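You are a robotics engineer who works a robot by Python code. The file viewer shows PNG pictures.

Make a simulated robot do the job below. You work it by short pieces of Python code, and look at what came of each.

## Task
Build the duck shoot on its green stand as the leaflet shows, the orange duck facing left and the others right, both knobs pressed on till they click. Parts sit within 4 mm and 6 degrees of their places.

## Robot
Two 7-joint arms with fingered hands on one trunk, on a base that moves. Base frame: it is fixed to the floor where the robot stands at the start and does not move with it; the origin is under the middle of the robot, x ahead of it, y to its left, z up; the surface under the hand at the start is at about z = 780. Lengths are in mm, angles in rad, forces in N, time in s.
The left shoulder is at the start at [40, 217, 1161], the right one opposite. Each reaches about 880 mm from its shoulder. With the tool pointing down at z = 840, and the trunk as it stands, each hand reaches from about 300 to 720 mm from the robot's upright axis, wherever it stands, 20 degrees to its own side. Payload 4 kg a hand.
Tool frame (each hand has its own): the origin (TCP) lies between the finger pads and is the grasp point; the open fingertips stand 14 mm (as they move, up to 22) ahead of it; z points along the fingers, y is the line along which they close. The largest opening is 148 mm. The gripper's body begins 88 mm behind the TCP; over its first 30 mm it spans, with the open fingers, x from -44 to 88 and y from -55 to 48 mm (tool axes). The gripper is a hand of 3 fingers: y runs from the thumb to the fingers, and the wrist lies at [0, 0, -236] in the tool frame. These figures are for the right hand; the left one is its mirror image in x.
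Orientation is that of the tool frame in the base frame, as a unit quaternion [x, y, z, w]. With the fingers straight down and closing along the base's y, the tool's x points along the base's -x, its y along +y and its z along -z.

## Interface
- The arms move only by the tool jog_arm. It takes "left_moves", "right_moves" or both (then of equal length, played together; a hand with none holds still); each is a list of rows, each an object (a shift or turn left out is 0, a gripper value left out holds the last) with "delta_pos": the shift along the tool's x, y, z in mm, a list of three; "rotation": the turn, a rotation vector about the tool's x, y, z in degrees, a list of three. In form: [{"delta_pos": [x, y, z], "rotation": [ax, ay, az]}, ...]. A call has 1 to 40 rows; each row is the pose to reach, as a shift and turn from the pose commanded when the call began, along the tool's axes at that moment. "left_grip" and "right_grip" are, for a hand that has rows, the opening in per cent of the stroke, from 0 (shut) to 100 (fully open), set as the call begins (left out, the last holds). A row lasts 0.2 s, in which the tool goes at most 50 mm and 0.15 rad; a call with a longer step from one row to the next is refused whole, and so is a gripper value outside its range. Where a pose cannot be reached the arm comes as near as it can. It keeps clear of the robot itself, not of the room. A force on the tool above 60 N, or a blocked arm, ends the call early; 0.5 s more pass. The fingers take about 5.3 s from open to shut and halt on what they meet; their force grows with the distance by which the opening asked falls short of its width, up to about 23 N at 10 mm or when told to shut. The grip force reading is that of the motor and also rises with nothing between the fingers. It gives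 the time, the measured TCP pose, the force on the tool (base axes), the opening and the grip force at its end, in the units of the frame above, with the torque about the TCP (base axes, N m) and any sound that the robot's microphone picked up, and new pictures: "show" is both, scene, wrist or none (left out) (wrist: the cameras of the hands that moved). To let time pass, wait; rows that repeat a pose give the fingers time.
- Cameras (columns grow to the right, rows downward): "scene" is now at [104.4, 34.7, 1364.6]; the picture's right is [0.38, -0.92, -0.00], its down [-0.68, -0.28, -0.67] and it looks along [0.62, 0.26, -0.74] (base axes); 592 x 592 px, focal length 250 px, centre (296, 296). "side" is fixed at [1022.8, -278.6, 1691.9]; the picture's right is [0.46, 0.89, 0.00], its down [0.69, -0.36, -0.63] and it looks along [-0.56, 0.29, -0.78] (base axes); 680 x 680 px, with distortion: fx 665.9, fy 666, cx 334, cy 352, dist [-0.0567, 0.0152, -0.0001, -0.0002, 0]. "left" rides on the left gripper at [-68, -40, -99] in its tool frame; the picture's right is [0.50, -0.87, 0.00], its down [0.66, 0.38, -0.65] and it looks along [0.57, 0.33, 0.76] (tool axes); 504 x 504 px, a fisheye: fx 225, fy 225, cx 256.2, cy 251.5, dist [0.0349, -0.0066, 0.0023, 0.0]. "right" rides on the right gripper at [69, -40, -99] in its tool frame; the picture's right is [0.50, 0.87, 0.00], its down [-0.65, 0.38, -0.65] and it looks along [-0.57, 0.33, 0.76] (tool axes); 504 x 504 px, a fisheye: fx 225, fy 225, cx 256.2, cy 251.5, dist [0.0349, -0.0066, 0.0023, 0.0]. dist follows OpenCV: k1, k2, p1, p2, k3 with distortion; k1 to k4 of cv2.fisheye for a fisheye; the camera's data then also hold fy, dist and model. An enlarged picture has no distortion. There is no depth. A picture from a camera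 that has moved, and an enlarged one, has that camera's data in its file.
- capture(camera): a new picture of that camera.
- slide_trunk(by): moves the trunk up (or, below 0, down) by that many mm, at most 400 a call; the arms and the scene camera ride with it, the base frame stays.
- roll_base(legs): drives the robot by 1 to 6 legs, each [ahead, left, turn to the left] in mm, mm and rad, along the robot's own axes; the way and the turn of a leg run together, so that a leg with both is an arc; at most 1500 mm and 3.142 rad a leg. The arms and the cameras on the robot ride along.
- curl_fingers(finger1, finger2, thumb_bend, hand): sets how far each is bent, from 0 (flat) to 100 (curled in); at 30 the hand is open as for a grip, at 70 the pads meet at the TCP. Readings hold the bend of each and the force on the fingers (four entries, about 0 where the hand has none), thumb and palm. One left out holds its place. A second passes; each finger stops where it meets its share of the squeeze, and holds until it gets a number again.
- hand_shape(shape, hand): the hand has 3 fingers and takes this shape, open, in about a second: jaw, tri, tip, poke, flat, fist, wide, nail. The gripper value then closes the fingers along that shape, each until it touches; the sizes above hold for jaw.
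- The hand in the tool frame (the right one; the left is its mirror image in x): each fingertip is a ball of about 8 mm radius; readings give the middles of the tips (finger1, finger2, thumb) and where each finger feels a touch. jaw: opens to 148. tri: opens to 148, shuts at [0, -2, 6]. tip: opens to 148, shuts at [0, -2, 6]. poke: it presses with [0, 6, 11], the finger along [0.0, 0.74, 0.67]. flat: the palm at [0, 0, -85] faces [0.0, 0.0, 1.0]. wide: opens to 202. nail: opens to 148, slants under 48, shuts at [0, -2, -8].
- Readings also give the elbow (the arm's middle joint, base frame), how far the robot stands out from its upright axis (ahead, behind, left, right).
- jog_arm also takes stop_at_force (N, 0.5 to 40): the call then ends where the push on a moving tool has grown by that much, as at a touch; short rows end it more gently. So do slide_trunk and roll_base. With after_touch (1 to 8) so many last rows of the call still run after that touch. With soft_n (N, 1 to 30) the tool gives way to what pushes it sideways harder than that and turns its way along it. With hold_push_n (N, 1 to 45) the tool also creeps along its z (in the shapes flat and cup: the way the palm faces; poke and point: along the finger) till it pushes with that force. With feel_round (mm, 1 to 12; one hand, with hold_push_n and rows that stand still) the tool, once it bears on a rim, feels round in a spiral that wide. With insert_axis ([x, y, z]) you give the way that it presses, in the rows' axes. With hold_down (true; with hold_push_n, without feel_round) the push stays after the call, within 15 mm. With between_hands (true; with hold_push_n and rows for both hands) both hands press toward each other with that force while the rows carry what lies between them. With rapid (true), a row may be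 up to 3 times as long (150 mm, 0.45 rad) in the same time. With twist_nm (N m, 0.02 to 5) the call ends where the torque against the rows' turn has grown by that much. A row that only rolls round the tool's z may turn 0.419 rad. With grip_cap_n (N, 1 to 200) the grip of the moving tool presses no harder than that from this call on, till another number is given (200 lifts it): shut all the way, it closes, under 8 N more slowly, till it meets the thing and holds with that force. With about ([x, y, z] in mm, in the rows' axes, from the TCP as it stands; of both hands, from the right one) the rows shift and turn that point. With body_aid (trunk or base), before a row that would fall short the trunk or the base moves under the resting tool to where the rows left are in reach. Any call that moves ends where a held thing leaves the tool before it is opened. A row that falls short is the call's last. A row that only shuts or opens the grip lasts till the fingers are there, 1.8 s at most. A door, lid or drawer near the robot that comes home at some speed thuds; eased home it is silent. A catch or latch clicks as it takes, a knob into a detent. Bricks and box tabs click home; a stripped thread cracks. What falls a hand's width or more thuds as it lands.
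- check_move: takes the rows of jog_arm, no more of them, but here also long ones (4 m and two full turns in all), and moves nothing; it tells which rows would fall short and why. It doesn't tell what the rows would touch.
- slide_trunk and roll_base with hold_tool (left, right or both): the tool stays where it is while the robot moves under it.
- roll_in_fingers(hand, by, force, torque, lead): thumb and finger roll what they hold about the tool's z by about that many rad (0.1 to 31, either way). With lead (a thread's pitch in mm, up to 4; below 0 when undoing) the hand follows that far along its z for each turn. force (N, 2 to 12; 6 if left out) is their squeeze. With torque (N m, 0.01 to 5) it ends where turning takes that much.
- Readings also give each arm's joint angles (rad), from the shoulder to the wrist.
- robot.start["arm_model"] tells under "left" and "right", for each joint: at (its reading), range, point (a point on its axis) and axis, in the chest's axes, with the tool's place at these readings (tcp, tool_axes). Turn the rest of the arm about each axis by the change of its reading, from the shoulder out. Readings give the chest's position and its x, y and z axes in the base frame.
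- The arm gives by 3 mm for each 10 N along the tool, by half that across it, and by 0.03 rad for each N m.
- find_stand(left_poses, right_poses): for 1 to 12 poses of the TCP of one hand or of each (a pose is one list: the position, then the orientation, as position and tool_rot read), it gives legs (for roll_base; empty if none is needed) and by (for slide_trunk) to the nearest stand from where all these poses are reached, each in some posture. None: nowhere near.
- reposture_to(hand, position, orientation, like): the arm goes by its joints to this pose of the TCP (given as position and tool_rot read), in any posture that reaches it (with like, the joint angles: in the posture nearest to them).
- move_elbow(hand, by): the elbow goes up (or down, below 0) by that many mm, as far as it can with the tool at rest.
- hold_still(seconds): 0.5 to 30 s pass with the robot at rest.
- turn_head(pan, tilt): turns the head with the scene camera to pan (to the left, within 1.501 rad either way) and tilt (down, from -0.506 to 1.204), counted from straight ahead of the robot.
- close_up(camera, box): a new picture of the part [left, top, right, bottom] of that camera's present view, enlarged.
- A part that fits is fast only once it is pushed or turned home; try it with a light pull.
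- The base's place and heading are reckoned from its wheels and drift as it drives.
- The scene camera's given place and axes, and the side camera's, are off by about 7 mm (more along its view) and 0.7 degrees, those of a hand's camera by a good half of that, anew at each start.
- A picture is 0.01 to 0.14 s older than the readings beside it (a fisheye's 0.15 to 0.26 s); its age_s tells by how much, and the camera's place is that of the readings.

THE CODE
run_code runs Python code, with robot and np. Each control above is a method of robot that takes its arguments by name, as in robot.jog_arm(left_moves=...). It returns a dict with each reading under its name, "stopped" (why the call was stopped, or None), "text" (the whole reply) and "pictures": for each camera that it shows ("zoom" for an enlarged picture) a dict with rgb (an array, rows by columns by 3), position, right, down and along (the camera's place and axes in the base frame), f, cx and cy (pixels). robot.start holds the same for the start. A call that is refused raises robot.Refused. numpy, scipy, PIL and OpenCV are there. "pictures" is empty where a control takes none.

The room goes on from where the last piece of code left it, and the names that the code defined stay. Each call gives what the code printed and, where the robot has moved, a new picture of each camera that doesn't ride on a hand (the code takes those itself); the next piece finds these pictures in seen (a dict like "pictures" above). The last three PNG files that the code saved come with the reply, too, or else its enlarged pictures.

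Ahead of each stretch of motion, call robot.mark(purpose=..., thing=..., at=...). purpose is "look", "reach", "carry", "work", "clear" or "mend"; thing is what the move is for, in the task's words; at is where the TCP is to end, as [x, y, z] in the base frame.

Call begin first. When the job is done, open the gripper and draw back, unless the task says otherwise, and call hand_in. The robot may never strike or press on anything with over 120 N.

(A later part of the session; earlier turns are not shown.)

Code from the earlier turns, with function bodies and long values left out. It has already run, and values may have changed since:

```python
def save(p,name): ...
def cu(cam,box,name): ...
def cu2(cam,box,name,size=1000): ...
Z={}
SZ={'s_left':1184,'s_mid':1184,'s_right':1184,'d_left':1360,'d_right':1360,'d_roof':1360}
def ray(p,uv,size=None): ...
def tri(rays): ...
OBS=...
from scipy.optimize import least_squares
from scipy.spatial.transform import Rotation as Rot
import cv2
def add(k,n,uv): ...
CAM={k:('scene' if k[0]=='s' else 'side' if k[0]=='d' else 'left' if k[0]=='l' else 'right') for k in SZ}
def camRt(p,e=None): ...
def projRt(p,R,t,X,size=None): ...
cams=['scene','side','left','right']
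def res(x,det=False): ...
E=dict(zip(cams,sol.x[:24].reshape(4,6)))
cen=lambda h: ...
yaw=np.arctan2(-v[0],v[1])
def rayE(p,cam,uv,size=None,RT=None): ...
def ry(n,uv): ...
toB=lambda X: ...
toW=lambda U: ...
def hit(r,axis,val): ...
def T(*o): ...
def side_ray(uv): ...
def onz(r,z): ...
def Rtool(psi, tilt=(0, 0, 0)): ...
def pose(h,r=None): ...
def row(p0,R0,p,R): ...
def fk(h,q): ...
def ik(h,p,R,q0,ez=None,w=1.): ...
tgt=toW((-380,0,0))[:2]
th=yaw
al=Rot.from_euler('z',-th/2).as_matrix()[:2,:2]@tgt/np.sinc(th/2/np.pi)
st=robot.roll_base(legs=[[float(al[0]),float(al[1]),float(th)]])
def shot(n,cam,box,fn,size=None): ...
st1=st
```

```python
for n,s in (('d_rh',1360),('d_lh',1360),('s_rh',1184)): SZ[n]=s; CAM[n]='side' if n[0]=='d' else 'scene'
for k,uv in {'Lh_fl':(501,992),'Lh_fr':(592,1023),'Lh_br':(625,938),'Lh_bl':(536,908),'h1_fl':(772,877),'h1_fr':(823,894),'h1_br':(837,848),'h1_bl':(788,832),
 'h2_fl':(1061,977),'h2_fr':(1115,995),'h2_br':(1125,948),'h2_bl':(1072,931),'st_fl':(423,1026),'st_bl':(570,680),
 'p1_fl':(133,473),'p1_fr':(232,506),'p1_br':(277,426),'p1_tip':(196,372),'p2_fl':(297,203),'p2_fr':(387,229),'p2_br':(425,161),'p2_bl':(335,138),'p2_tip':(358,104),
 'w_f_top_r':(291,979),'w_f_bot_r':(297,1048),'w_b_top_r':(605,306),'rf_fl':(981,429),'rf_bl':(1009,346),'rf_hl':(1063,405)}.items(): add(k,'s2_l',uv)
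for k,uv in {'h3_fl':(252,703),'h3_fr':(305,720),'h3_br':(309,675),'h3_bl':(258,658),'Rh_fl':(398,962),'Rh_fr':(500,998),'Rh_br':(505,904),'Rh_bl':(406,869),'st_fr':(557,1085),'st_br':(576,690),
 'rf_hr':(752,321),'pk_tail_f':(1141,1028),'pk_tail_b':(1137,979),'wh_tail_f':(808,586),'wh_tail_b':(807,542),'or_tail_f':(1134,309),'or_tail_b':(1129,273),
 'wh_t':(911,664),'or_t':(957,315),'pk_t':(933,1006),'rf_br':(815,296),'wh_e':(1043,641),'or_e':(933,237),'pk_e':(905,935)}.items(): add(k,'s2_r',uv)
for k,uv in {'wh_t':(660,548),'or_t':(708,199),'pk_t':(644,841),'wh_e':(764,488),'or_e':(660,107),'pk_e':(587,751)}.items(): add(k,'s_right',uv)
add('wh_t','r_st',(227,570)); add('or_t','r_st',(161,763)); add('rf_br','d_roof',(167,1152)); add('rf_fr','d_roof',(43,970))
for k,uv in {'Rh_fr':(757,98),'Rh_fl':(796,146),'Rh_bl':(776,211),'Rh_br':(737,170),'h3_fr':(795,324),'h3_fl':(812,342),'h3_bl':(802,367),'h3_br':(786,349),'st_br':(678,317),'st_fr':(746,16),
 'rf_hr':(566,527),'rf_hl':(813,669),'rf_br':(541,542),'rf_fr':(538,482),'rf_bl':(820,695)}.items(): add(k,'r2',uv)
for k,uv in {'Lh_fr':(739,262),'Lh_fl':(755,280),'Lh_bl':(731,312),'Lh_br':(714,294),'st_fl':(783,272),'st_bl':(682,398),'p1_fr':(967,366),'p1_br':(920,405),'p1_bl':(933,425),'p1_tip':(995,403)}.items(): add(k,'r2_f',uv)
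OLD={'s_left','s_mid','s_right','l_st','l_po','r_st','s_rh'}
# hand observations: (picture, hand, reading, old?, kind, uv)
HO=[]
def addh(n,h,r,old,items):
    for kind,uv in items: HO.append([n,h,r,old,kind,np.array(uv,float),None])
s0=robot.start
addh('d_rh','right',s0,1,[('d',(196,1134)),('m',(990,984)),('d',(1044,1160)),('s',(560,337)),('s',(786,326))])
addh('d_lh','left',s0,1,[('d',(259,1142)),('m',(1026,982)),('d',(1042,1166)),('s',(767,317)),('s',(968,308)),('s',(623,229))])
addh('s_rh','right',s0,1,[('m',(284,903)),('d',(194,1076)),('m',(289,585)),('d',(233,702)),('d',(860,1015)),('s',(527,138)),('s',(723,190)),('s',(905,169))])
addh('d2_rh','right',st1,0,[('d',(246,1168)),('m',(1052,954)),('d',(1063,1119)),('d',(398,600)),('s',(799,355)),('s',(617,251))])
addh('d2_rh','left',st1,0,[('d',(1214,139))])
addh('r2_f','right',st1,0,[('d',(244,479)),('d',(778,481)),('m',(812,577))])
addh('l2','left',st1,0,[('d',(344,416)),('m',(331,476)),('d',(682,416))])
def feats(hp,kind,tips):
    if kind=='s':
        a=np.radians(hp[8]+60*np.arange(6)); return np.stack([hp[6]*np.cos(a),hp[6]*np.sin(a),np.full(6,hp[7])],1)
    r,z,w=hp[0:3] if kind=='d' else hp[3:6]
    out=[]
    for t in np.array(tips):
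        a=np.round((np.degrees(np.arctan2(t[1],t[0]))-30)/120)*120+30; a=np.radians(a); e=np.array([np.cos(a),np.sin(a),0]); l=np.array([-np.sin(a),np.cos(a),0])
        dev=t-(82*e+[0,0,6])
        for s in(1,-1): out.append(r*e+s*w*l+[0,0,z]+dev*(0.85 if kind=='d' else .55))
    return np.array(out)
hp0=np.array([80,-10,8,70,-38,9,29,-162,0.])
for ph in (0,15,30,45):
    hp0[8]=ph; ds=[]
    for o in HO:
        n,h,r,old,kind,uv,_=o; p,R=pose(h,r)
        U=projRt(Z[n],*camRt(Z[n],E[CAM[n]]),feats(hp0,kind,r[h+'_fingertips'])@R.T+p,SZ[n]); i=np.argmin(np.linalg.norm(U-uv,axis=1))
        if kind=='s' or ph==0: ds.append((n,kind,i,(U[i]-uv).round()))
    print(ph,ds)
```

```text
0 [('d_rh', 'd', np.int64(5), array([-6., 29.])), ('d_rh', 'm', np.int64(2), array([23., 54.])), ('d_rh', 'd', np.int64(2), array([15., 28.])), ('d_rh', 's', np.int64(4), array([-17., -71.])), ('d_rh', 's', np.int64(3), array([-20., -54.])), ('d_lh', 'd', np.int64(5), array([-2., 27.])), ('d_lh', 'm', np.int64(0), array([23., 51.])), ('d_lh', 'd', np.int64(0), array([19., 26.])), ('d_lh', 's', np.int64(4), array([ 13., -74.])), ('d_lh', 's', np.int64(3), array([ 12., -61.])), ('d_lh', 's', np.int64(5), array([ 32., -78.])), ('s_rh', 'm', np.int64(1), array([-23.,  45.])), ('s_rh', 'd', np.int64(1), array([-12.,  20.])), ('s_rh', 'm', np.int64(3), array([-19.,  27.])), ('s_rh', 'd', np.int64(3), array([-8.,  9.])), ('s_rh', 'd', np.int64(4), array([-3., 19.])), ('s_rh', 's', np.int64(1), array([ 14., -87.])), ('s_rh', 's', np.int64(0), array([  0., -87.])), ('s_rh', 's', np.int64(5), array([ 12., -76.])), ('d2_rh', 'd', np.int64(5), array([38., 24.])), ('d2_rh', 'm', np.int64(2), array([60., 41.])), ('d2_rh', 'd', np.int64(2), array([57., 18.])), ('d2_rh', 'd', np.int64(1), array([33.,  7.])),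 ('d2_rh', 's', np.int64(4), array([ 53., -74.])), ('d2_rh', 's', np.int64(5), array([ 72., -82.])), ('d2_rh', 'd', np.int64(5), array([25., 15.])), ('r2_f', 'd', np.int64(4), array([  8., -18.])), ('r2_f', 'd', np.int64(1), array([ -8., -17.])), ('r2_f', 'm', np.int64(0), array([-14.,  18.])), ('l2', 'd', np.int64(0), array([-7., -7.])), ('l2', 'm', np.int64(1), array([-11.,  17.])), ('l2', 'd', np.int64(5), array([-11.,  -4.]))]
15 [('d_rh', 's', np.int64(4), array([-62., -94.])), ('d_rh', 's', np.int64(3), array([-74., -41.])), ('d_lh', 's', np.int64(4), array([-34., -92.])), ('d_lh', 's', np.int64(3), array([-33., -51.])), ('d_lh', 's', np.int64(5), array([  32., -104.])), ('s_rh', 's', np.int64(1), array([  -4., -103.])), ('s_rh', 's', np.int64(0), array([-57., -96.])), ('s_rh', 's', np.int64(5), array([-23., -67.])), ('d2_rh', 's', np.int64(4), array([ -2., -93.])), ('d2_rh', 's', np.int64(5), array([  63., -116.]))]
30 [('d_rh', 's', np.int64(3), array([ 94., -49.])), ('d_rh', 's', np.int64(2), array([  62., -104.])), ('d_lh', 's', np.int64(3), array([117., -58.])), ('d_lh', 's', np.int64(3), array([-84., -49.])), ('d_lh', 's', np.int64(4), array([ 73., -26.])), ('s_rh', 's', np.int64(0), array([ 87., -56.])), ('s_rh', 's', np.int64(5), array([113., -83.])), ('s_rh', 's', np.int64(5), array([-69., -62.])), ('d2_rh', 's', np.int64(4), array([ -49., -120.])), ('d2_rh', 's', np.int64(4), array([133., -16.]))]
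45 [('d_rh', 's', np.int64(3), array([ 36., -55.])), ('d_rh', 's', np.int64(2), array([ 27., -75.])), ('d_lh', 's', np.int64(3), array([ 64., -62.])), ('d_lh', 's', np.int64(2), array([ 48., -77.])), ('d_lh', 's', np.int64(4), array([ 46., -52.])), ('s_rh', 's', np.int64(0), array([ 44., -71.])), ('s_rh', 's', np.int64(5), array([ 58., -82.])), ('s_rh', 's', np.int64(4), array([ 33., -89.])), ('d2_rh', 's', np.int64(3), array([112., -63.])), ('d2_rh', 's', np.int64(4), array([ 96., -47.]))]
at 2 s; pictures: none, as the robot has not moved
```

```python
hp0=np.array([80,-14,8,68,-47,9,29,-147,0.])
for o in HO:
    n,h,r,old,kind,uv,_=o; p,R=pose(h,r)
    U=projRt(Z[n],*camRt(Z[n],E[CAM[n]]),feats(hp0,kind,r[h+'_fingertips'])@R.T+p,SZ[n])
    if n=='d2_rh': U=U-[40,0]
    d=np.linalg.norm(U-uv,axis=1)
    if kind!='s':
        F=feats(hp0,kind,r[h+'_fingertips'])@R.T+p; dist=np.linalg.norm(F-Z[n]['position'],axis=1)
        for j in range(0,6,2): d[j+int(dist[j+1]>dist[j])]=1e9
    o[6]=int(np.argmin(d))
from scipy.sparse import lil_matrix
names=[k for k,o in OBS.items() if len({tuple(Z[n]['position']) for n,_ in o})>1]
X0=np.array([tri([ry(n,uv) for n,uv in OBS[k]])[0] for k in names])
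top=[i for i,k in enumerate(names) if k[:2] in('Lh','Rh','h1','h2','h3','st')]
byn={}
for i,k in enumerate(names):
    for n,uv in OBS[k]: byn.setdefault(n,[]).append((i,uv))
byn={n:(np.array([i for i,_ in v]),np.array([uv for _,uv in v],float)) for n,v in byn.items()}
def unpack(x): return dict(zip(cams,x[:24].reshape(4,6))),x[24:27],x[27:36],x[36:48].reshape(2,6),x[48:].reshape(-1,3)
def res(x,det=False):
    E,od,hp,hb,X=unpack(x)
    Ro=Rot.from_euler('z',od[2]*1e-3).as_matrix(); to=np.r_[od[:2],0]
    RT={}
    for n in SZ:
        R,t=camRt(Z[n],E[CAM[n]])
        RT[n]=(Ro@R,Ro@t+to) if (n in OLD or CAM[n]=='side') else (R,t)
    r=[];lab=[]
    for n,(ii,uv) in byn.items():
        d=projRt(Z[n],*RT[n],X[ii],SZ[n])-uv-0.5; r.append(d.ravel()); lab+=[(names[i],n,dd) for i,dd in zip(ii,d)]
    for n,h,rd,old,kind,uv,j in HO:
        p,R=pose(h,rd); b=hb[0 if h=='left' else 1]
        F=feats(hp,kind,rd[h+'_fingertips'])[j]; F=R@(F+b[:3]+np.cross(b[3:]*1e-3,F))+p
        if old: F=Ro@F+to
        d=projRt(Z[n],*RT[n],F,SZ[n])[0]-uv-0.5; r.append(d/2); lab.append((h+kind,n,d))
    for c in cams:
        s=1 if c in('scene','side') else .55
        r.append(E[c]/(s*np.array([4,4,7,7,7,7])))
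    r.append(od/[5,5,10]); r.append((hb/[.5,.5,.5,2,2,2]).ravel())
    r.append((X[top,2]-X[top,2].mean())/0.1)
    return lab if det else np.concatenate(r)
x0=np.r_[np.concatenate([E[c] for c in cams]),0,0,0,hp0,np.zeros(12),X0.ravel()]
sol=least_squares(res,x0,loss='soft_l1',f_scale=2,max_nfev=25)
E,od,hp,hb,X=unpack(sol.x); P0=dict(zip(names,X))
print(E,od,hp,hb,sep='\n')
L=res(sol.x,True); print('rms',np.sqrt(np.mean([d@d for _,_,d in L])))
print([(k,n,d) for k,n,d in L if d@d>7])
v=cen('Lh')-cen('Rh'); yaw=np.arctan2(-v[0],v[1]); C0=cen('st'); print('yaw',np.degrees(yaw),C0)
Rb=Rot.from_euler('z',yaw).as_matrix()
for k in ('Lh','Rh','h1','h2','h3'): print(k,toB(cen(k)))
for k in names: print(k,toB(P0[k]))
```

```text
{'scene': array([-5.48,  4.33,  1.59, 12.43,  8.01, 10.3 ]), 'side': array([-4.62,  4.57, -6.02,  1.12, -4.71,  3.15]), 'left': array([ 0.54,  1.14, -5.53,  0.15, -1.61, -4.69]), 'right': array([-4.83, -3.55,  3.41, -0.02,  6.5 ,  0.38])}
[3.13 2.45 5.57]
[  78.41  -14.31    7.86   66.59  -46.08    8.51   30.09 -152.76   -6.73]
[[ 1.08 -2.75 -0.09 -0.54 -0.37 -0.42]
 [-0.19 -3.43  0.02 -0.53  0.65  0.8 ]]
rms 4.495006022983309
[('st_fl', 's_left', array([-1.95, -1.84])), ('Lh_bl', 'd_left', array([-2.01,  3.38])), ('p1_fr', 'l_po', array([0.05, 3.23])), ('bar1_f', 'l_po', array([ 2.56, -1.3 ])), ('p2_br', 's2_l', array([-0.51,  3.11])), ('p1_fr', 'r2_f', array([-3.66,  0.05])), ('p1_br', 'r2_f', array([-3.92,  1.22])), ('p1_tip', 'r2_f', array([-0.63,  4.47])), ('st_br', 'r_st', array([-3.39, -1.72])), ('rf_fl', 'r_st', array([0.16, 3.63])), ('wh_tail_f', 's2_r', array([-0.45, -5.99])), ('or_e', 's2_r', array([-3.37,  0.63])), ('h3_br', 'r2', array([-0.07,  3.4 ])), ('Rh_fl', 'r2', array([ 0.09, -3.27])), ('Rh_br', 'r2', array([0.45, 2.79])), ('st_fr',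 'r2', array([-3.75, -0.7 ])), ('or_e', 's_right', array([-4.  , -0.44])), ('rightd', 'd_rh', array([ 3.22, -0.13])), ('rightm', 'd_rh', array([2.64, 0.4 ])), ('rightd', 'd_rh', array([ 2.82, -0.39])), ('rightm', 's_rh', array([ 2.49, -2.49])), ('rightd', 's_rh', array([ 2.62, -3.63])), ('rightm', 's_rh', array([2.88, 2.32])), ('rightd', 's_rh', array([ 2.67, -2.34])), ('rightd', 's_rh', array([-5.09, -1.26])), ('rights', 's_rh', array([-32.62, -64.05])), ('rights', 'd2_rh', array([-2.74,  2.01])), ('leftd', 'd2_rh', array([-2.54,  1.33])), ('rightd', 'r2_f', array([ 1.96, -1.96])), ('leftd', 'l2', array([-3.87,  2.1 ]))]
yaw 7.505884080459082 [492.47 197.01 819.54]
Lh [-23.87 114.67   0.06]
Rh [ -23.87 -114.85    0.05]
h1 [22.13 69.73  0.05]
h2 [22.15 -0.05  0.05]
h3 [ 22.03 -70.     0.03]
Lh_fl [-35.37 125.78   0.04]
Lh_fr [-34.79 103.49   0.04]
Lh_br [-12.49 103.7    0.09]
Lh_bl [-12.83 125.7    0.08]
st_fl [-49.54 139.64   0.01]
st_bl [ 49.48 139.29  -0.  ]
h1_fl [15.75 75.8   0.  ]
h1_fr [16.12 63.46  0.02]
h1_br [28.52 63.7   0.09]
h1_bl [28.11 75.98  0.08]
h2_fl [15.81  6.1   0.05]
h2_fr [16.14 -6.45  0.03]
h2_br [28.52 -6.2   0.06]
h2_bl [28.12  6.34  0.06]
h3_fl [ 15.69 -63.84  -0.01]
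h3_fr [ 16.04 -76.52   0.06]
h3_br [ 28.35 -76.08   0.06]
h3_bl [ 28.06 -63.53   0.03]
Rh_fl [ -35.16 -103.62   -0.03]
Rh_fr [ -34.94 -126.15    0.07]
Rh_br [ -12.59 -126.07    0.11]
Rh_bl [ -12.79 -103.56    0.05]
st_fr [ -49.49 -139.36   -0.  ]
st_br [  49.55 -139.57   -0.  ]
p1_fl [-25.84 210.01 145.31]
p1_fr [-25.6  188.44 144.82]
p1_br [ -3.93 188.65 144.78]
p1_tip [-14.75 199.29 169.24]
p2_fr [ 54.31 188.65 144.58]
p2_br [ 75.73 188.63 144.74]
p2_tip [ 64.77 199.16 169.38]
w_f_top_r [-55.64 169.61  12.36]
w_f_bot_r [-54.73 170.01 -26.  ]
w_b_top_r [161.49 169.86  12.33]
w_b_bot_r [161.05 169.18 -25.28]
rf_fl [173.66  61.64  -8.11]
rf_bl [215.8   61.65 -18.07]
rf_hl [195.1   41.84 -12.91]
rf_hr [ 195.43 -187.63  -12.93]
sg_fl [197.13   6.57  16.22]
sg_bl [207.68   6.43  13.46]
sg_fr [ 197.3  -151.75   16.27]
sg_br [ 207.94 -152.12   13.58]
pk_tail_f [ -24.83 -224.23   69.56]
pk_tail_b [ -15.   -224.54   69.49]
wh_tail_f [  54.8  -165.14   69.01]
wh_tail_b [  64.96 -165.22   69.2 ]
or_tail_f [ 135.11 -224.4   101.07]
or_tail_b [ 144.59 -224.31  101.61]
pkb_fr [ -34.12 -209.38  -12.41]
board_fl [-64.21 233.47 -30.18]
bar1_f [105.28  64.86 -20.92]
bar2_f [105.04 -74.86 -20.69]
blk_bl [250.96  77.28 -12.44]
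p2_bl [ 75.8  210.28 144.94]
p2_fl [ 53.73 209.86 145.41]
p1_bl [ -4.37 210.69 144.44]
wh_t [  53.54 -194.51   51.31]
or_t [ 132.88 -194.48   83.67]
pk_t [ -26.22 -194.74   51.15]
rf_br [ 216.73 -207.68  -18.67]
wh_e [  52.44 -209.92   76.83]
or_e [ 132.89 -177.64  107.64]
pk_e [ -26.19 -178.52   75.61]
rf_fr [ 174.94 -207.61   -7.35]
at 2 s; pictures: none, as the robot has not moved
```

```python
HO=[o for o in HO if not(o[0]=='s_rh' and o[4]=='s' and o[5][0]==527)]
L=res(sol.x,True); print([(k,n,d) for k,n,d in L if d@d>100])
sol=least_squares(res,sol.x,method='lm')
E,od,hp,hb,X=unpack(sol.x); P0=dict(zip(names,X))
print(E,od,hp,hb,sep='\n')
L=res(sol.x,True); print('rms',np.sqrt(np.mean([d@d for _,_,d in L])))
print([(k,n,d) for k,n,d in L if d@d>12])
v=cen('Lh')-cen('Rh'); yaw=np.arctan2(-v[0],v[1]); C0=cen('st'); print('yaw',np.degrees(yaw),C0)
Rb=Rot.from_euler('z',yaw).as_matrix()
for k in ('Lh','Rh','h1','h2','h3'): print(k,toB(cen(k)))
cov=np.linalg.inv(sol.jac.T@sol.jac); sd=np.sqrt(np.diag(cov)); print(sd[48:51])
for k in names:
    if k[:2] not in('Lh','Rh','h1','h2','h3'): print(k,toB(P0[k]))
```

```text
[('rights', 's_rh', array([-32.62, -64.05]))]
{'scene': array([-10.53,   2.89,   3.48,  14.84,  11.65,   8.97]), 'side': array([-3.87,  3.76, -2.6 ,  1.45, -1.61,  1.54]), 'left': array([-1.99,  3.  , -5.51,  3.24, -2.89, -5.95]), 'right': array([-1.78, -1.21,  3.9 , -2.43,  5.01,  0.47])}
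[2.47 3.71 4.66]
[  78.34  -15.33    7.92   66.52  -47.16    8.65   30.   -152.31   -4.58]
[[ 0.45 -0.29 -0.28  2.16 -0.32 -1.98]
 [-0.45  0.19  0.28 -4.02  2.11  3.74]]
rms 3.772921847414725
[('Lh_bl', 'd_left', array([-2.37,  3.28])), ('p1_tip', 'r2_f', array([0.02, 4.11])), ('st_br', 'r_st', array([-3.46, -1.43])), ('wh_tail_f', 's2_r', array([-0.76, -4.48])), ('st_fr', 'r2', array([-3.35, -0.94])), ('rightd', 'd_rh', array([ 3.03, -4.62])), ('rightm', 'd_rh', array([ 4.31, -2.56])), ('rightd', 'd_rh', array([ 4.55, -2.79])), ('rights', 'd_rh', array([-5.57, -0.41])), ('rights', 'd_rh', array([-4.64,  5.41])), ('lefts', 'd_lh', array([-2.78,  5.52])), ('lefts', 'd_lh', array([ 2.52, -3.23])), ('rightm', 's_rh', array([8.21, 0.13])), ('rightd', 's_rh', array([ 6.32, -0.9 ])), ('rightm', 's_rh', array([6.56, 6.44])), ('rightd', 's_rh', array([5.4 , 2.14])), ('rightd', 's_rh', array([-3.02,  6.22])), ('rights', 's_rh', array([-2.54, 14.57])), ('rights', 's_rh', array([-23.37, -44.87])), ('rightd', 'd2_rh', array([2.36, 2.72])), ('rights', 'd2_rh', array([-9.4 ,  8.19])), ('rights', 'd2_rh', array([-3.01,  1.75])), ('rightd', 'r2_f', array([ 2.63, -5.  ])), ('rightd', 'r2_f', array([ 2.04, -2.94])), ('leftm', 'l2', array([-1.41, -3.5 ]))]
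yaw 7.483520944472501 [493.35 201.08 821.59]
Lh [-23.82 114.39   0.08]
Rh [ -23.82 -114.53    0.04]
h1 [22.08 69.52  0.07]
h2 [22.1  -0.07  0.07]
h3 [ 21.97 -69.86   0.05]
[0.55 0.46 1.91]
st_fl [-49.38 139.28  -0.01]
st_bl [ 49.34 138.89   0.02]
st_fr [ -49.42 -138.9    -0.04]
st_br [  49.45 -139.28    0.03]
p1_fl [-26.25 209.66 144.65]
p1_fr [-25.99 188.16 144.12]
p1_br [ -4.42 188.34 144.17]
p1_tip [-15.29 198.98 168.42]
p2_fr [ 53.74 188.28 144.03]
p2_br [ 75.14 188.23 144.34]
p2_tip [ 64.1  198.8  168.76]
w_f_top_r [-55.49 169.22  12.21]
w_f_bot_r [-54.5  169.52 -25.9 ]
w_b_top_r [161.02 169.18  12.74]
w_b_bot_r [160.66 168.37 -24.57]
rf_fl [173.14  61.17  -7.56]
rf_bl [215.19  61.08 -17.24]
rf_hl [194.54  41.37 -12.18]
rf_hr [ 194.87 -187.53  -11.98]
sg_fl [196.47   6.12  16.81]
sg_bl [206.99   5.96  14.11]
sg_fr [ 196.67 -151.82   17.02]
sg_br [ 207.25 -152.2    14.39]
pk_tail_f [ -24.84 -223.74   69.13]
pk_tail_b [ -15.03 -224.05   69.09]
wh_tail_f [  54.35 -164.86   68.64]
wh_tail_b [  64.72 -164.95   69.08]
or_tail_f [ 134.64 -224.17  101.15]
or_tail_b [ 144.07 -224.13  101.75]
pkb_fr [ -33.96 -208.79  -12.53]
board_fl [-63.87 232.77 -30.02]
bar1_f [105.04  64.55 -20.47]
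bar2_f [104.78 -74.89 -20.2 ]
blk_bl [250.18  76.52 -11.52]
p2_bl [ 75.17 209.86 144.42]
p2_fl [ 53.18 209.5  144.87]
p1_bl [ -4.86 210.37 143.59]
wh_t [  53.03 -194.01   51.69]
or_t [ 132.14 -194.05   84.16]
pk_t [ -26.57 -194.07   51.32]
rf_br [ 216.12 -207.52  -17.55]
wh_e [  53.49 -210.1    75.26]
or_e [ 133.17 -178.19  107.36]
pk_e [ -26.72 -177.76   75.86]
rf_fr [ 174.32 -207.29   -6.88]
at 2 s; pictures: none, as the robot has not moved
```

```python
print([(o[0],o[5],o[6]) for o in HO if o[4]=='s'])
addh('s_rh','right',s0,1,[('s',(527,138))])
for o in HO:
    if o[0]=='s_rh' and o[4]=='s': o[6]={527:1,723:0,905:5}[int(o[5][0])]
sol=least_squares(res,sol.x,method='lm')
E,od,hp,hb,X=unpack(sol.x); P0=dict(zip(names,X))
print(E,od,hp,hb,sep='\n')
L=res(sol.x,True); print('rms',np.sqrt(np.mean([d@d for _,_,d in L])))
print([(k,n,d) for k,n,d in L if d@d>12])
v=cen('Lh')-cen('Rh'); yaw=np.arctan2(-v[0],v[1]); C0=cen('st'); print('yaw',np.degrees(yaw),C0)
Rb=Rot.from_euler('z',yaw).as_matrix()
for k in ('Lh','Rh','h1','h2','h3'): print(k,toB(cen(k)))
cov=np.linalg.inv(sol.jac.T@sol.jac); sd=np.sqrt(np.diag(cov)); print(sd[48:51])
for k in names:
    if k[:2] not in('Lh','Rh','h1','h2','h3'): print(k,toB(P0[k]))
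```

```text
[('d_rh', array([560., 337.]), 4), ('d_rh', array([786., 326.]), 3), ('d_lh', array([767., 317.]), 4), ('d_lh', array([968., 308.]), 3), ('d_lh', array([623., 229.]), 5), ('s_rh', array([723., 190.]), 0), ('s_rh', array([905., 169.]), 4), ('d2_rh', array([799., 355.]), 4), ('d2_rh', array([617., 251.]), 5)]
{'scene': array([-8.53,  2.2 ,  3.28, 12.58,  8.39, 11.56]), 'side': array([-2.04,  1.72, -3.85,  0.32, -3.8 ,  4.  ]), 'left': array([-2.01,  2.46, -5.61,  0.2 , -3.35, -4.36]), 'right': array([-1.7 , -1.45,  4.21, -0.23,  5.62,  1.65])}
[2.56 3.18 5.37]
[  78.21  -15.51    7.79   66.43  -47.12    8.36   30.01 -153.66   -7.05]
[[ 0.23 -0.22 -0.16 -0.33 -0.04 -0.86]
 [-0.21  0.13  0.16  0.66 -0.36  1.17]]
rms 1.5407834968409098
[('p1_br', 'r2_f', array([-3.48,  0.93])), ('p1_tip', 'r2_f', array([-0.29,  4.1 ])), ('st_br', 'r_st', array([-3.09, -1.71])), ('wh_tail_f', 's2_r', array([-0.57, -4.41])), ('st_fr', 'r2', array([-3.47, -0.71])), ('rightd', 's_rh', array([ 2.79, -3.54])), ('rightm', 's_rh', array([3.1 , 1.91])), ('rightd', 's_rh', array([ 2.83, -2.96])), ('rightd', 's_rh', array([-3.95, -2.74])), ('rightd', 'r2_f', array([ 2.38, -2.77]))]
yaw 7.421174367221689 [492.44 201.01 821.12]
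Lh [-23.81 114.36   0.09]
Rh [ -23.81 -114.59    0.06]
h1 [22.09 69.52  0.06]
h2 [22.1  -0.09  0.06]
h3 [ 21.97 -69.87   0.05]
[0.56 0.46 1.92]
st_fl [-49.37 139.25   0.01]
st_bl [ 49.36 138.94   0.  ]
st_fr [ -49.4  -138.99   -0.  ]
st_br [  49.41 -139.2    -0.  ]
p1_fl [-25.86 209.31 145.15]
p1_fr [-25.58 187.82 144.63]
p1_br [ -4.02 188.03 144.64]
p1_tip [-14.8  198.6  168.96]
p2_fr [ 54.13 188.06 144.36]
p2_br [ 75.52 188.04 144.61]
p2_tip [ 64.55 198.53 169.13]
w_f_top_r [-55.46 169.17  12.34]
w_f_bot_r [-54.56 169.56 -25.95]
w_b_top_r [161.14 169.4   12.39]
w_b_bot_r [160.68 168.78 -25.17]
rf_fl [173.21  61.5   -8.12]
rf_bl [215.29  61.52 -17.99]
rf_hl [194.63  41.75 -12.85]
rf_hr [ 194.93 -187.14  -12.94]
sg_fl [196.63   6.55  16.24]
sg_bl [207.16   6.42  13.49]
sg_fr [ 196.78 -151.38   16.24]
sg_br [ 207.38 -151.74   13.55]
pk_tail_f [ -24.8  -223.69   69.39]
pk_tail_b [ -15.01 -223.98   69.32]
wh_tail_f [  54.36 -164.75   68.65]
wh_tail_b [  64.73 -164.82   69.06]
or_tail_f [ 134.64 -223.82  100.81]
or_tail_b [ 144.09 -223.76  101.36]
pkb_fr [ -34.08 -208.9   -12.43]
board_fl [-64.02 232.91 -30.16]
bar1_f [105.08  64.69 -20.77]
bar2_f [104.77 -74.68 -20.64]
blk_bl [250.36  77.12 -12.35]
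p2_bl [ 75.56 209.65 144.72]
p2_fl [ 53.53 209.22 145.21]
p1_bl [ -4.47 210.19 144.03]
wh_t [  53.52 -194.1    50.99]
or_t [ 132.68 -194.08   83.26]
pk_t [ -25.96 -194.39   50.69]
rf_br [ 216.21 -207.12  -18.67]
wh_e [  54.14 -210.32   74.41]
or_e [ 133.79 -178.33  106.43]
pk_e [ -26.02 -178.16   75.24]
rf_fr [ 174.54 -207.16   -7.18]
at 2 s; pictures: none, as the robot has not moved
```

```python
def RW(psi,tilt=(0,0,0)): return Rb@Rtool(psi,tilt)
def dense(wps,blend=40):
    # wps: list of (p,R); polyline with rounded corners
    P=[np.array(w[0],float) for w in wps]; Rs=[w[1] for w in wps]; n=len(P)-1
    rv=[Rot.from_matrix(Rs[i].T@Rs[i+1]).as_rotvec() for i in range(n)]
    Ls=[max(np.linalg.norm(P[i+1]-P[i]),1e-6) for i in range(n)]
    lin=lambda i,s:(P[i]+(P[i+1]-P[i])*s,Rs[i]@Rot.from_rotvec(rv[i]*s).as_matrix())
    def mix(a,b,s): return a[0]+(b[0]-a[0])*s,a[1]@Rot.from_rotvec(Rot.from_matrix(a[1].T@b[1]).as_rotvec()*s).as_matrix()
    bl=blend if hasattr(blend,'__len__') else [blend]*(n-1)
    out=[];a=0
    for i in range(n):
        if i<n-1:
            r=min(bl[i],Ls[i]*(1-a if i==0 else .5),Ls[i+1]*(1 if i==n-2 else .5)); b=1-r/Ls[i]
        else: b=1
        out+=[lin(i,s) for s in np.linspace(a,b,150)]
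        if i<n-1:
            a=r/Ls[i+1]; A,B,C=lin(i,b),lin(i,1),lin(i+1,a)
            out+=[mix(mix(A,B,s),mix(B,C,s),s) for s in np.linspace(0,1,80)]
    return out
def sample(D,v=35,w=0.135,nmin=2,ease=True):
    e=[0]+[max(np.linalg.norm(b[0]-a[0])/v,Rot.from_matrix(a[1].T@b[1]).magnitude()/w) for a,b in zip(D[:-1],D[1:])]
    e=np.cumsum(e); n=nmin
    while True:
        k=np.arange(n); sp=np.minimum(1,np.minimum((k+1)/2.5,(n-k)/3.)) if ease else np.ones(n)
        if sp.sum()>=e[-1]: break
        n+=1
    s=np.cumsum(sp)/sp.sum()*e[-1]
    idx=[int(np.argmin(abs(e-x))) for x in s]; idx[-1]=len(D)-1
    return [D[i] for i in idx]
CMD={h:pose(h) for h in('left','right')}
def plan(h,wps,blend=40,**k):
    return sample(dense([CMD[h]]+list(wps),blend),**k)
def rows(h,S): return [row(*CMD[h],p,R) for p,R in S]
def ang(R):
    M=Rb.T@R; psi=np.degrees(np.arctan2(M[1,1],M[0,1]))%360
    return np.r_[psi,Rot.from_matrix(M@Rtool(psi).T).as_rotvec(degrees=True)[:2]]
def rep(h):
    p,R=pose(h)
    print(h,'t',st['clock'],'stopped',st['stopped'],'| B',toB(p),'psi,tilt',ang(R),'| cmd',toB(CMD[h][0]),ang(CMD[h][1]))
    print('  F',np.array(st[h+'_ft_force'])@Rb,'T',np.array(st[h+'_wrist_torque'])@Rb,'w',st[h+'_gripper_width'],'gf',st[h+'_grip_force'],'ff',st[h+'_finger forces'],'bend',st[h+'_bend'])
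    print('  tips',st[h+'_fingertips'],'q',st[h+'_joint angles'],'chest',st['chest position'])
    known=set(robot.start)
    for k in st:
        if k not in known: print('  ',k,st[k])
    for l in st['text'].split('\n'):
        if l.split(':')[0] not in st: print('  >',l)
def play(h,S,grip=None,hold=0,quiet=False,**k):
    global st
    S=list(S)+[S[-1]]*hold
    a={h+'_moves':rows(h,S)}
    if grip is not None: a[h+'_grip']=grip
    st=robot.jog_arm(**a,**k)
    free=st['stopped'] is None and not any(x in k for x in('soft_n','hold_push_n'))
    CMD[h]=S[-1] if free else pose(h)
    if not quiet: rep(h)
    return st
def chk(h,S): return robot.check_move(**{h+'_moves':rows(h,S)})['text']
def mark(purpose,thing,at): robot.mark(purpose=purpose,thing=thing,at=[float(a) for a in at])
S=plan('right',[(toW((55,-194,185)),RW(180)),(toW((55,-194,120)),RW(180))],blend=50,nmin=16)
print(len(S),chk('right',S))
mark('reach','white duck',toW((55,-194,58)))
play('right',S,grip=30)
def boxof(cam,X,half):
    p=robot.capture(camera=cam)['pictures'][cam]
    R,t=camE(p,cam); Y=(np.array(X)-t)@R
    K=np.array([[p['f'],0,p['cx']],[0,p.get('fy',p['f']),p['cy']],[0,0,1.]])
    if cam in('left','right'): uv=cv2.fisheye.projectPoints(Y.reshape(1,1,3),np.zeros(3),np.zeros(3),K,p['dist'])[0].ravel()
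    else: uv=cv2.projectPoints(Y.reshape(1,3),np.zeros(3),np.zeros(3),K,p.get('dist',np.zeros(5)))[0].ravel()
    W=p['rgb'].shape[0]; c=np.clip(np.round(uv),half,W-half).astype(int)
    return [int(c[0]-half),int(c[1]-half),int(c[0]+half),int(c[1]+half)]
def camE(p,cam):
    R,t=camRt(p,E[cam])
    if cam=='side':
        Ro=Rot.from_euler('z',od[2]*1e-3).as_matrix(); R,t=Ro@R,Ro@t+np.r_[od[:2],0]
    return R,t
def look(n,cam,U,half,fn):
    p=shot(n,cam,boxof(cam,toW(U),half),fn); p['RT']=camE(p,cam); p['st']=st; return p
look('s3','scene',(55,-194,90),55,'a.png'); look('d3','side',(55,-194,90),60,'b.png'); look('r3','right',(55,-194,50),110,'c.png')
```

```text
16 every row is in reach
right fingertips at the last pose, as now bent (base frame): [[542.0, -60.0, 937.0], [523.0, 80.0, 937.0], [654.0, 26.0, 937.0]]
right t 6.7 stopped None | B [  57.02 -195.21  122.18] psi,tilt [179.96  -0.09  -0.08] | cmd [  55. -194.  120.] [180.   0.   0.]
  F [ 0.53 -0.57  0.6 ] T [ 0.01  0.03 -0.02] w 43.5 gf 0.0 ff [0.0, 0.1, 0.1, 0.2, 0.0, 0.0] bend [58.0, 58.0, 58.0]
  tips [[25.7, 14.8, 6.2], [-26.6, 15.6, 6.3], [0.1, -29.6, 5.6]] q [1.693, 0.768, -1.667, 2.049, -2.086, 1.84, 0.695] chest [120.9, 149.4, 1160.3]
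   right joints allow a turn about the tool's z of [2.793, -3.84]
at 7 s; pictures: scene, side, a.png, b.png, c.png
```

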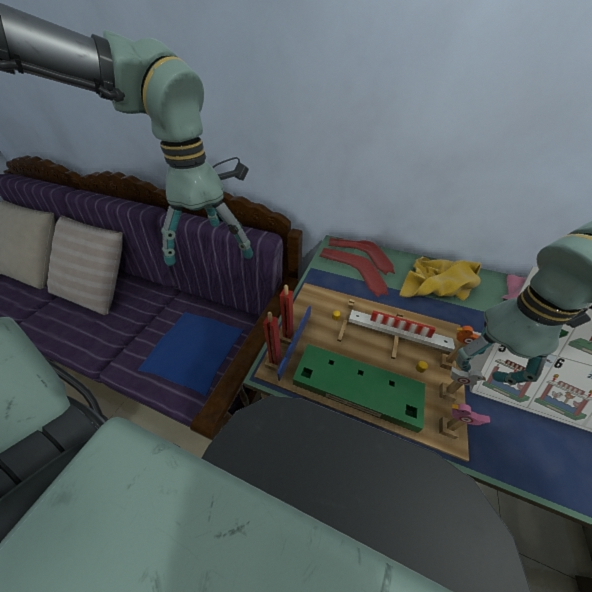

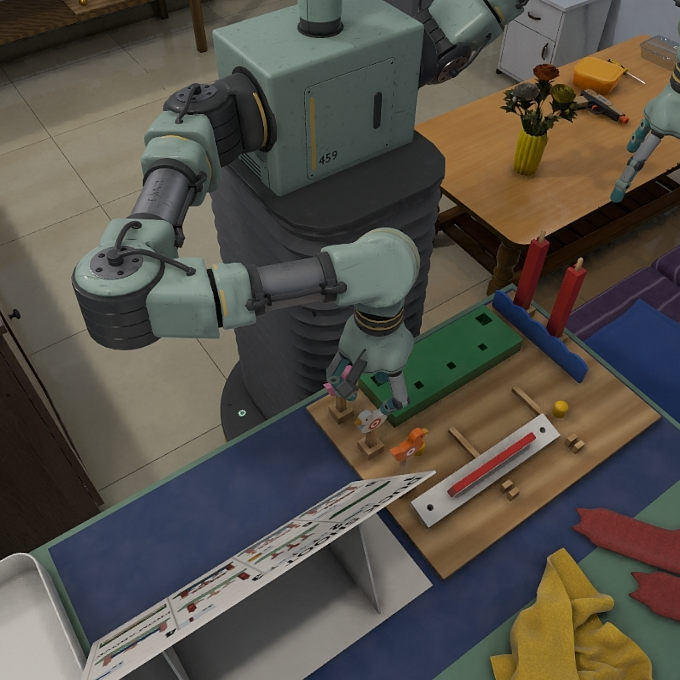

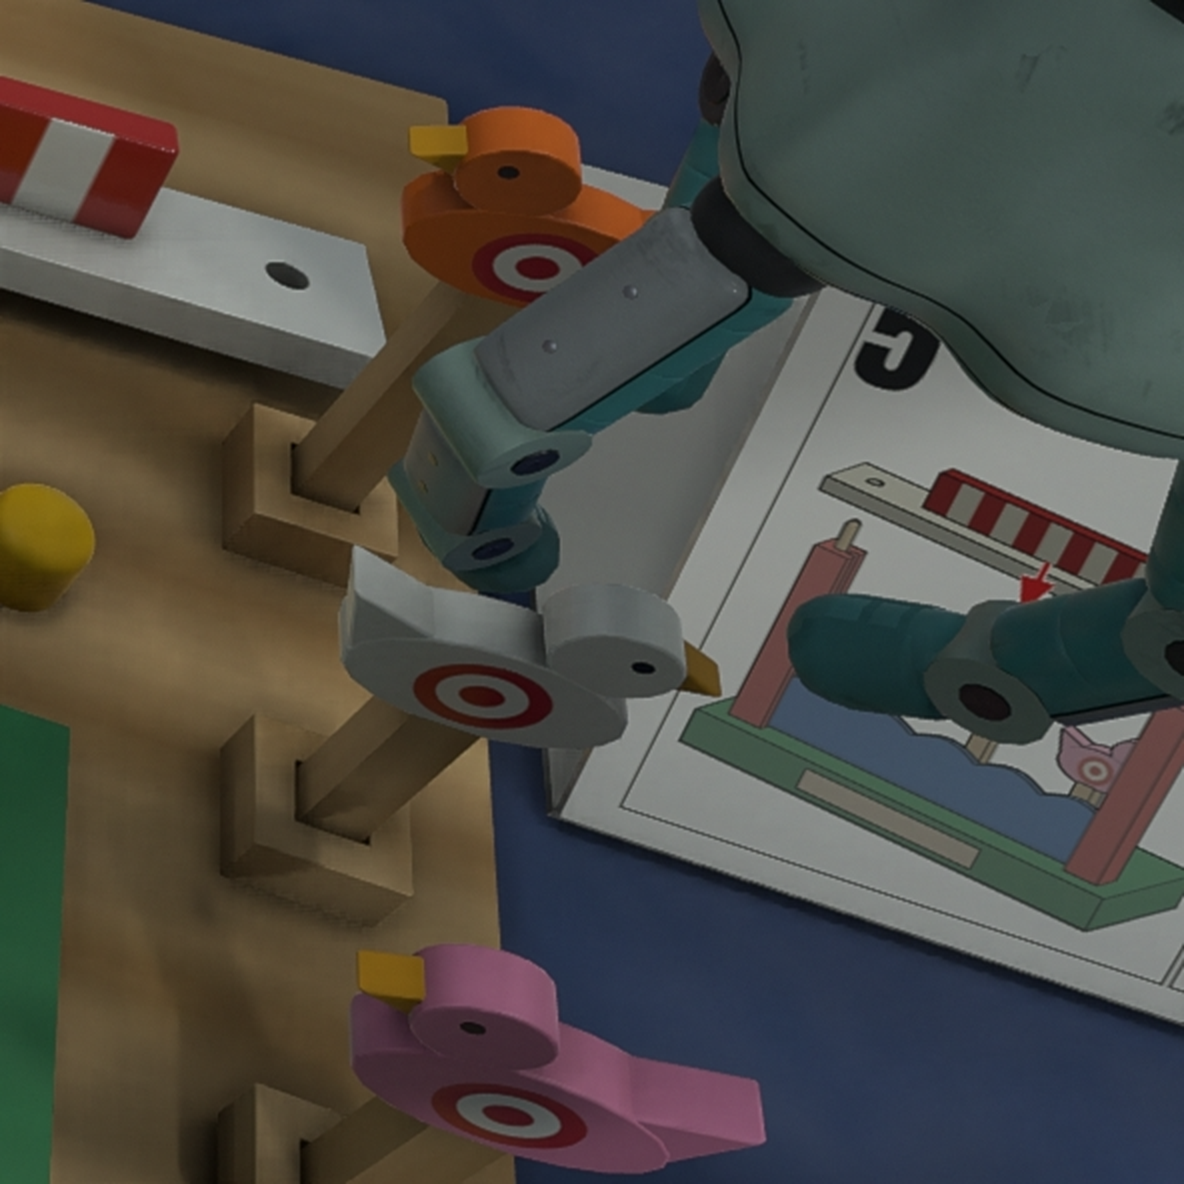

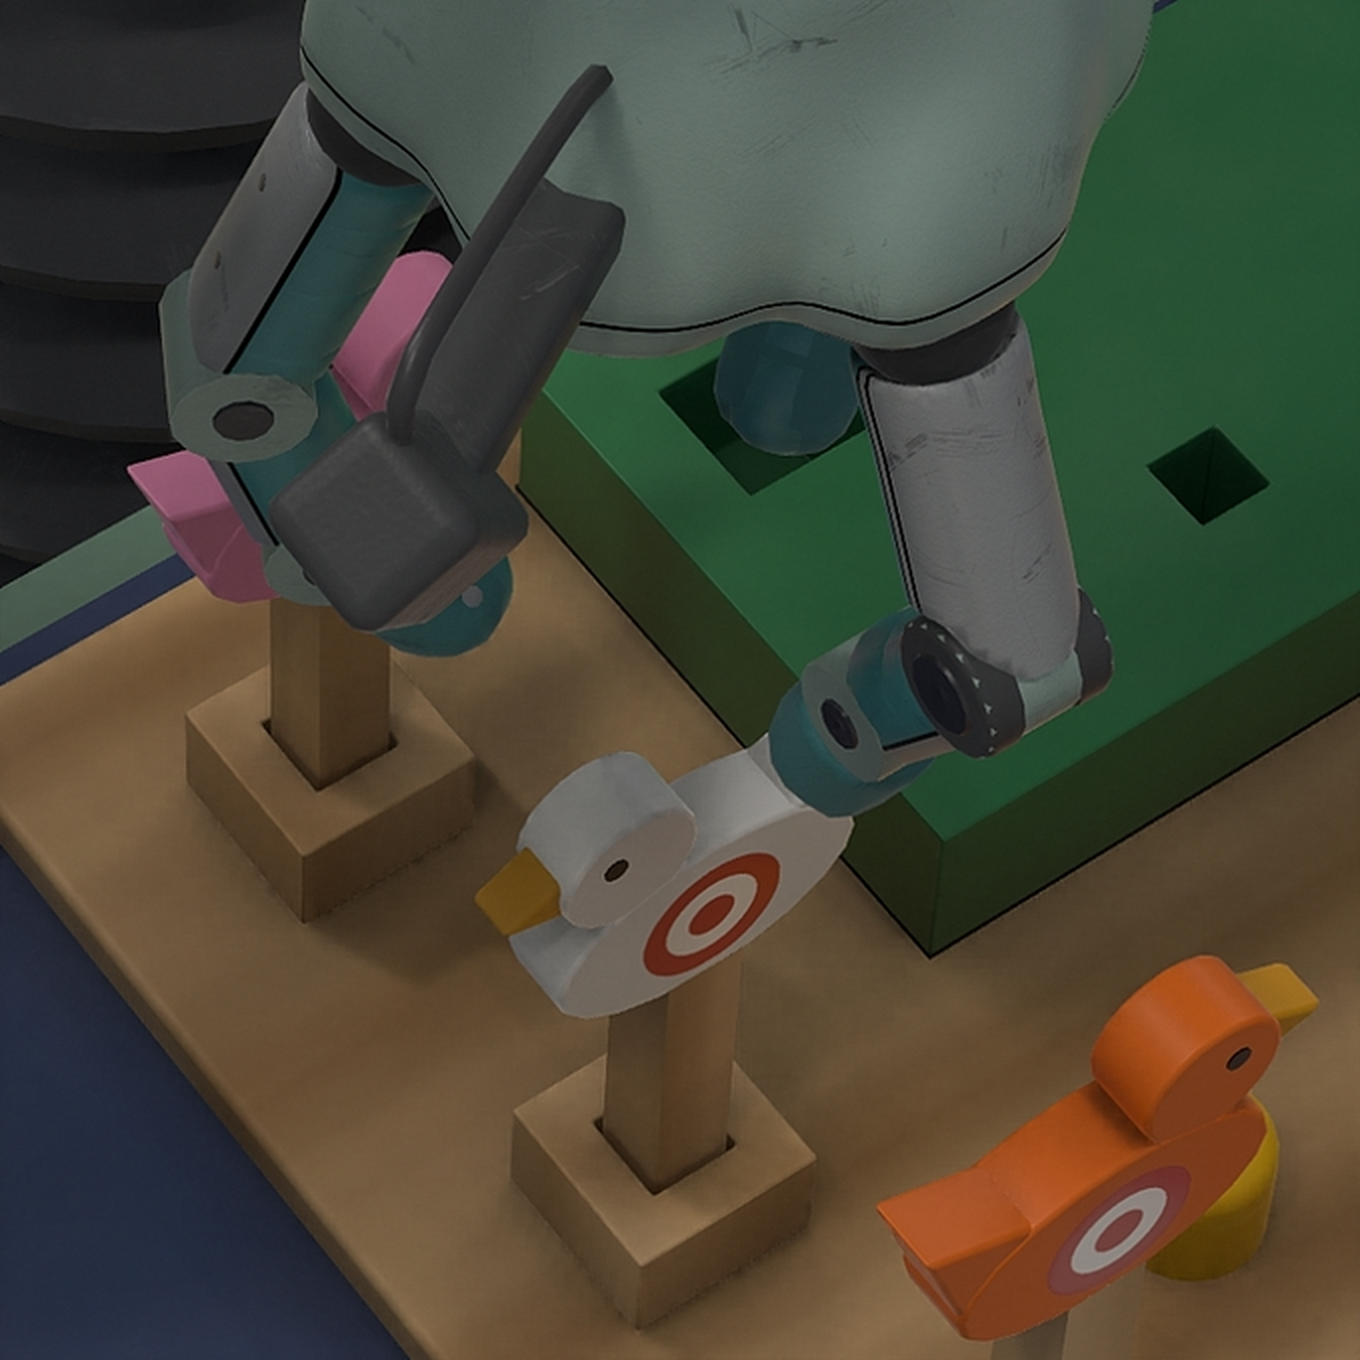

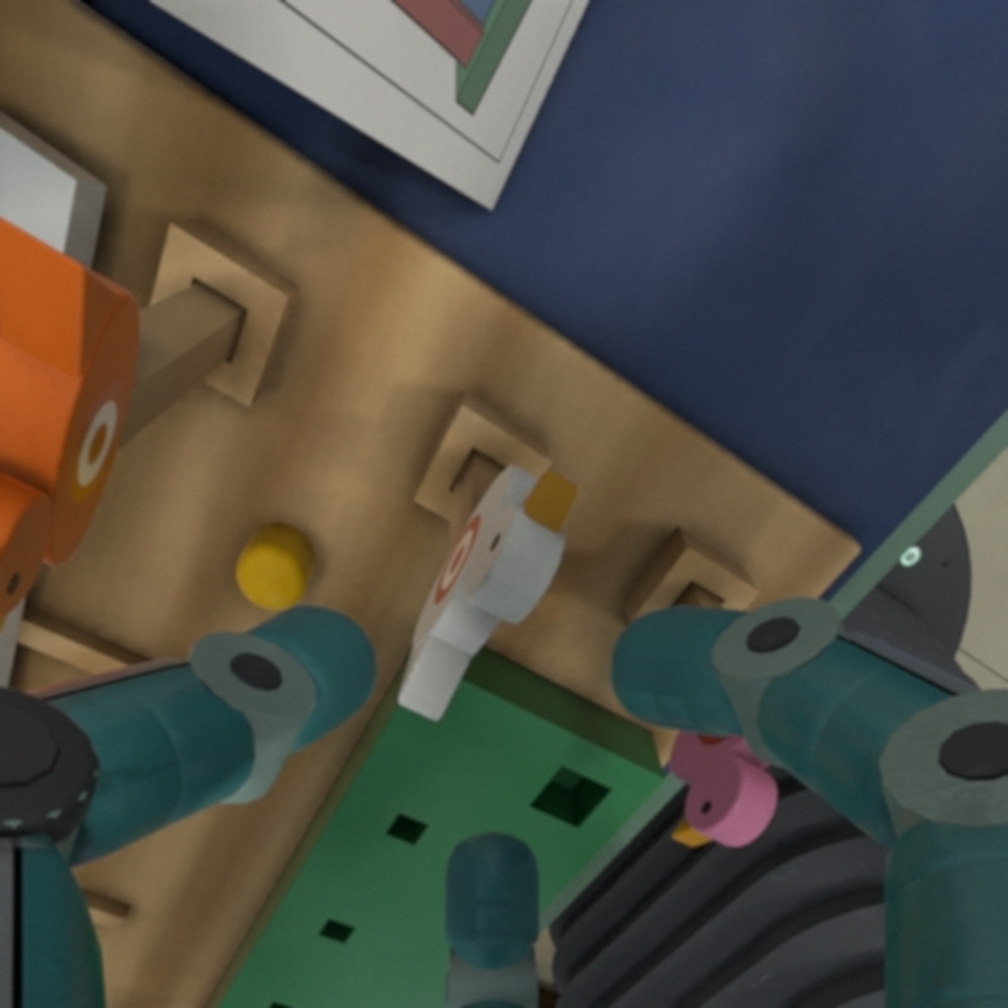

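```python
def ry(n,uv): return rayE(Z[n],CAM[n],np.array(uv)+0.5,SZ[n],Z[n].get('RT'))
for n in SZ:
    if 'RT' not in Z[n]:
        R,t=camRt(Z[n],E[CAM[n]])
        if n in OLD or CAM[n]=='side':
            Ro=Rot.from_euler('z',od[2]*1e-3).as_matrix(); R,t=Ro@R,Ro@t+np.r_[od[:2],0]
        Z[n]['RT']=(R,t)
def pj(n,U): return projRt(Z[n],*Z[n]['RT'],toW(U),SZ[n])-0.5
def tcpcam(n,h):
    R,t=camRt(Z[n]); r=Z[n].get('st',st); p,Rt=pose(h,r); return Rt.T@(t-p)
print(tcpcam('r3','right'))
for k,uv in {'Rh_fr':(611,790),'Rh_fl':(576,826),'Rh_bl':(531,803),'Rh_br':(563,766),'h3_fr':(427,823),'h3_br':(399,813),'h3_fl':(414,843),'h3_bl':(386,833)}.items():
    print(k,hit(ry('r3',uv),2,0)-toB(P0[k]))
print('target back',T(('r3',(458,559)),('d3',(712,914))))
print('eye back',T(('r3',(495,541)),('d3',(616,870))))
print('holder br',T(('r3',(414,500)),('d3',(816,1160))),T(('r3',(465,399)),('d3',(641,1267))))
print('or holder',T(('r3',(171,224)),('r3',(171,225))) if 0 else '',T(('r3',(290,295)),('s3',(397,556))),T(('r3',(249,406)),('s3',(251,514))))
print('thumb d',T(('r3',(255,671)),('d3',(839,724))))
print('f1 m',T(('r3',(975,751)),('d3',(243,420))))
print('thumb m',T(('r3',(18,748)),('d3',(940,694))))
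print('scene check',[hit(ry('s3',uv),2,z)-toB(P0[k]) for k,uv,z in (('st_br',(70,728),0),('rf_hr',(287,275),-12.9))])
```

```text
[ 68.26 -40.21 -99.34]
Rh_fr [ 1.55 -1.88 -0.07]
Rh_fl [ 2.68 -3.02  0.04]
Rh_bl [ 1.63 -4.27 -0.06]
Rh_br [ 0.9  -2.41 -0.13]
h3_fr [ 1.93 -2.78 -0.07]
h3_br [ 1.2  -2.45 -0.09]
h3_fl [ 1.84 -3.47  0.01]
h3_bl [ 1.28 -3.15 -0.04]
target back (array([  68.  , -196.87,   54.52]), array([1.04, 1.04]))
eye back (array([  68.69, -213.59,   80.68]), array([0.84, 0.84]))
holder br (array([  76.04, -181.68,   -9.34]), array([0.74, 0.74])) (array([  76.94, -212.7 ,   -6.  ]), array([1.34, 1.34]))
or holder  (array([ 126.26, -210.22,  -14.93]), array([0.7, 0.7])) (array([ 126.5 , -180.17,  -15.85]), array([0.09, 0.09]))
thumb d (array([  96.93, -203.92,  137.31]), array([1.47, 1.47]))
f1 m (array([  32.77, -244.87,  157.82]), array([1.44, 1.44]))
thumb m (array([ 112.86, -202.99,  162.14]), array([1.21, 1.21]))
scene check [array([-0.1 ,  0.04,  0.  ]), array([0.1 , 0.11, 0.04])]
at 7 s; pictures: none, as the robot has not moved
```

```python
def fithand(h,obs,r=None,x0=(42,-12,56,-43),verbose=True):
    r=r or st; p,R=pose(h,r); tips=np.array(r[h+'_fingertips']); rt=np.linalg.norm(tips[:,:2],axis=1).mean()
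    def F(x,kind):
        rr,z,w=(x[3],x[4],hp[2]) if kind=='d' else (x[5],x[6],hp[5]); out=[]
        for t in tips:
            a=np.radians(np.round((np.degrees(np.arctan2(t[1],t[0]))-30)/120)*120+30); e=np.array([np.cos(a),np.sin(a),0]); l=np.array([-e[1],e[0],0])
            dev=t-(rt*e+[0,0,6])
            for s in(1,-1): out.append(rr*e+s*w*l+[0,0,z]+dev*(.5 if kind=='d' else .3))
        return np.array(out)
    def one(x,n,kind,f):
        Fw=F(x,kind)[2*f:2*f+2]@R.T+p
        j=np.argmin(np.linalg.norm(Fw-Z[n]['RT'][1],axis=1))
        return pj(n,toB(Fw[j])+(0 if CAM[n]==h else x[:3]))[0]
    f=lambda x:np.concatenate([one(x,n,k,fi)-uv for n,k,fi,uv in obs]+[(x[3:]-x0)*0.01])
    s=least_squares(f,np.r_[0,0,0,x0]); print('offset',s.x[:3],'true TCP',toB(p)+s.x[:3],'par',s.x[3:],'res',s.fun[:-4].round(1)); return s.x
fithand('right',[('s3','m',1,(535,461)),('s3','d',1,(492,549)),('s3','d',0,(985,702)),('d3','m',0,(243,420)),('d3','d',2,(839,724)),('r3','d',2,(255,671)),('r3','d',0,(772,634)),('r3','m',0,(975,751))])
fithand('right',[('s3','m',1,(535,461)),('s3','d',1,(492,549)),('s3','d',0,(985,702)),('d3','m',0,(243,420)),('d3','d',2,(839,724))])
pts={'Rh_fr':(611,790),'Rh_fl':(576,826),'Rh_bl':(531,803),'Rh_br':(563,766),'h3_fr':(427,823),'h3_br':(399,813),'h3_fl':(414,843),'h3_bl':(386,833)}
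U=[toB(P0[k]) for k in pts]+[hit(ry('d3',(816,1160)),2,-12.4),hit(ry('d3',(641,1267)),2,-12.4),hit(ry('s3',(397,556)),2,-12.4),hit(ry('s3',(251,514)),2,-12.4),hit(ry('d3',(712,914)),0,65),hit(ry('d3',(616,870)),0,65),hit(ry('d3',(303,852)),2,-12.4)]
uv=list(pts.values())+[(414,500),(465,399),(290,295),(249,406),(458,559),(495,541),(678,529)]
s=least_squares(lambda x:(pj('r3',np.array(U)-x)-uv).ravel(),np.zeros(3));print(s.x,s.fun.round(1))
print(np.array(U)[8:])
q=st['right_joint angles'];pp,RR,_=fk('right',q);print('fk',toB(np.array(st['chest position'])+np.array(st['chest axes']).T@pp))
q=st1['right_joint angles'];pp,RR,_=fk('right',q);print('fk1',toB(np.array(st1['chest position'])+np.array(st1['chest axes']).T@pp),toB(st1['right_position']))
```

```text
offset [-3.01  1.86  3.33] true TCP [  54.01 -193.36  125.51] par [ 43.02  -8.98  54.83 -38.1 ] res [ -2.3  13.7  15.5   2.5  -5.4  -7.   -1.3 -12.9  11.   11.9 -14.  -17.5  -9.1  19.3  -2.6  -0.1]
offset [-3.18  1.9  -0.31] true TCP [  53.84 -193.31  121.87] par [ 43.31 -12.99  54.38 -41.15] res [ -1.8  16.1  14.7   2.5  -2.1  -5.7   2.1 -11.3  12.2  10.6]
[-1.55  2.09  1.8 ] [-0.2 -3.4  0.6 -0.6 -3.1  0.8 -2.4 -3.   0.3 -1.5 -0.9 -2.7 -0.6 -0.7 -1.4 -1.6 -0.8 -4.2 -3.4  2.8 -3.6 -1.9  2.1  1.   0.7 -1.3  1.2 -1.8 10.1
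 17.6]
[[  74.68 -179.65  -12.4 ]
 [  74.53 -209.04  -12.4 ]
 [ 125.04 -208.7   -12.4 ]
 [ 124.08 -178.76  -12.4 ]
 [  65.   -193.25   48.58]
 [  65.   -209.65   73.27]
 [  -5.88 -208.51  -12.4 ]]
fk [  52.51 -197.58  124.18]
fk1 [136.52   2.85 271.98] [141.     5.12 267.98]
at 7 s; pictures: none, as the robot has not moved
```

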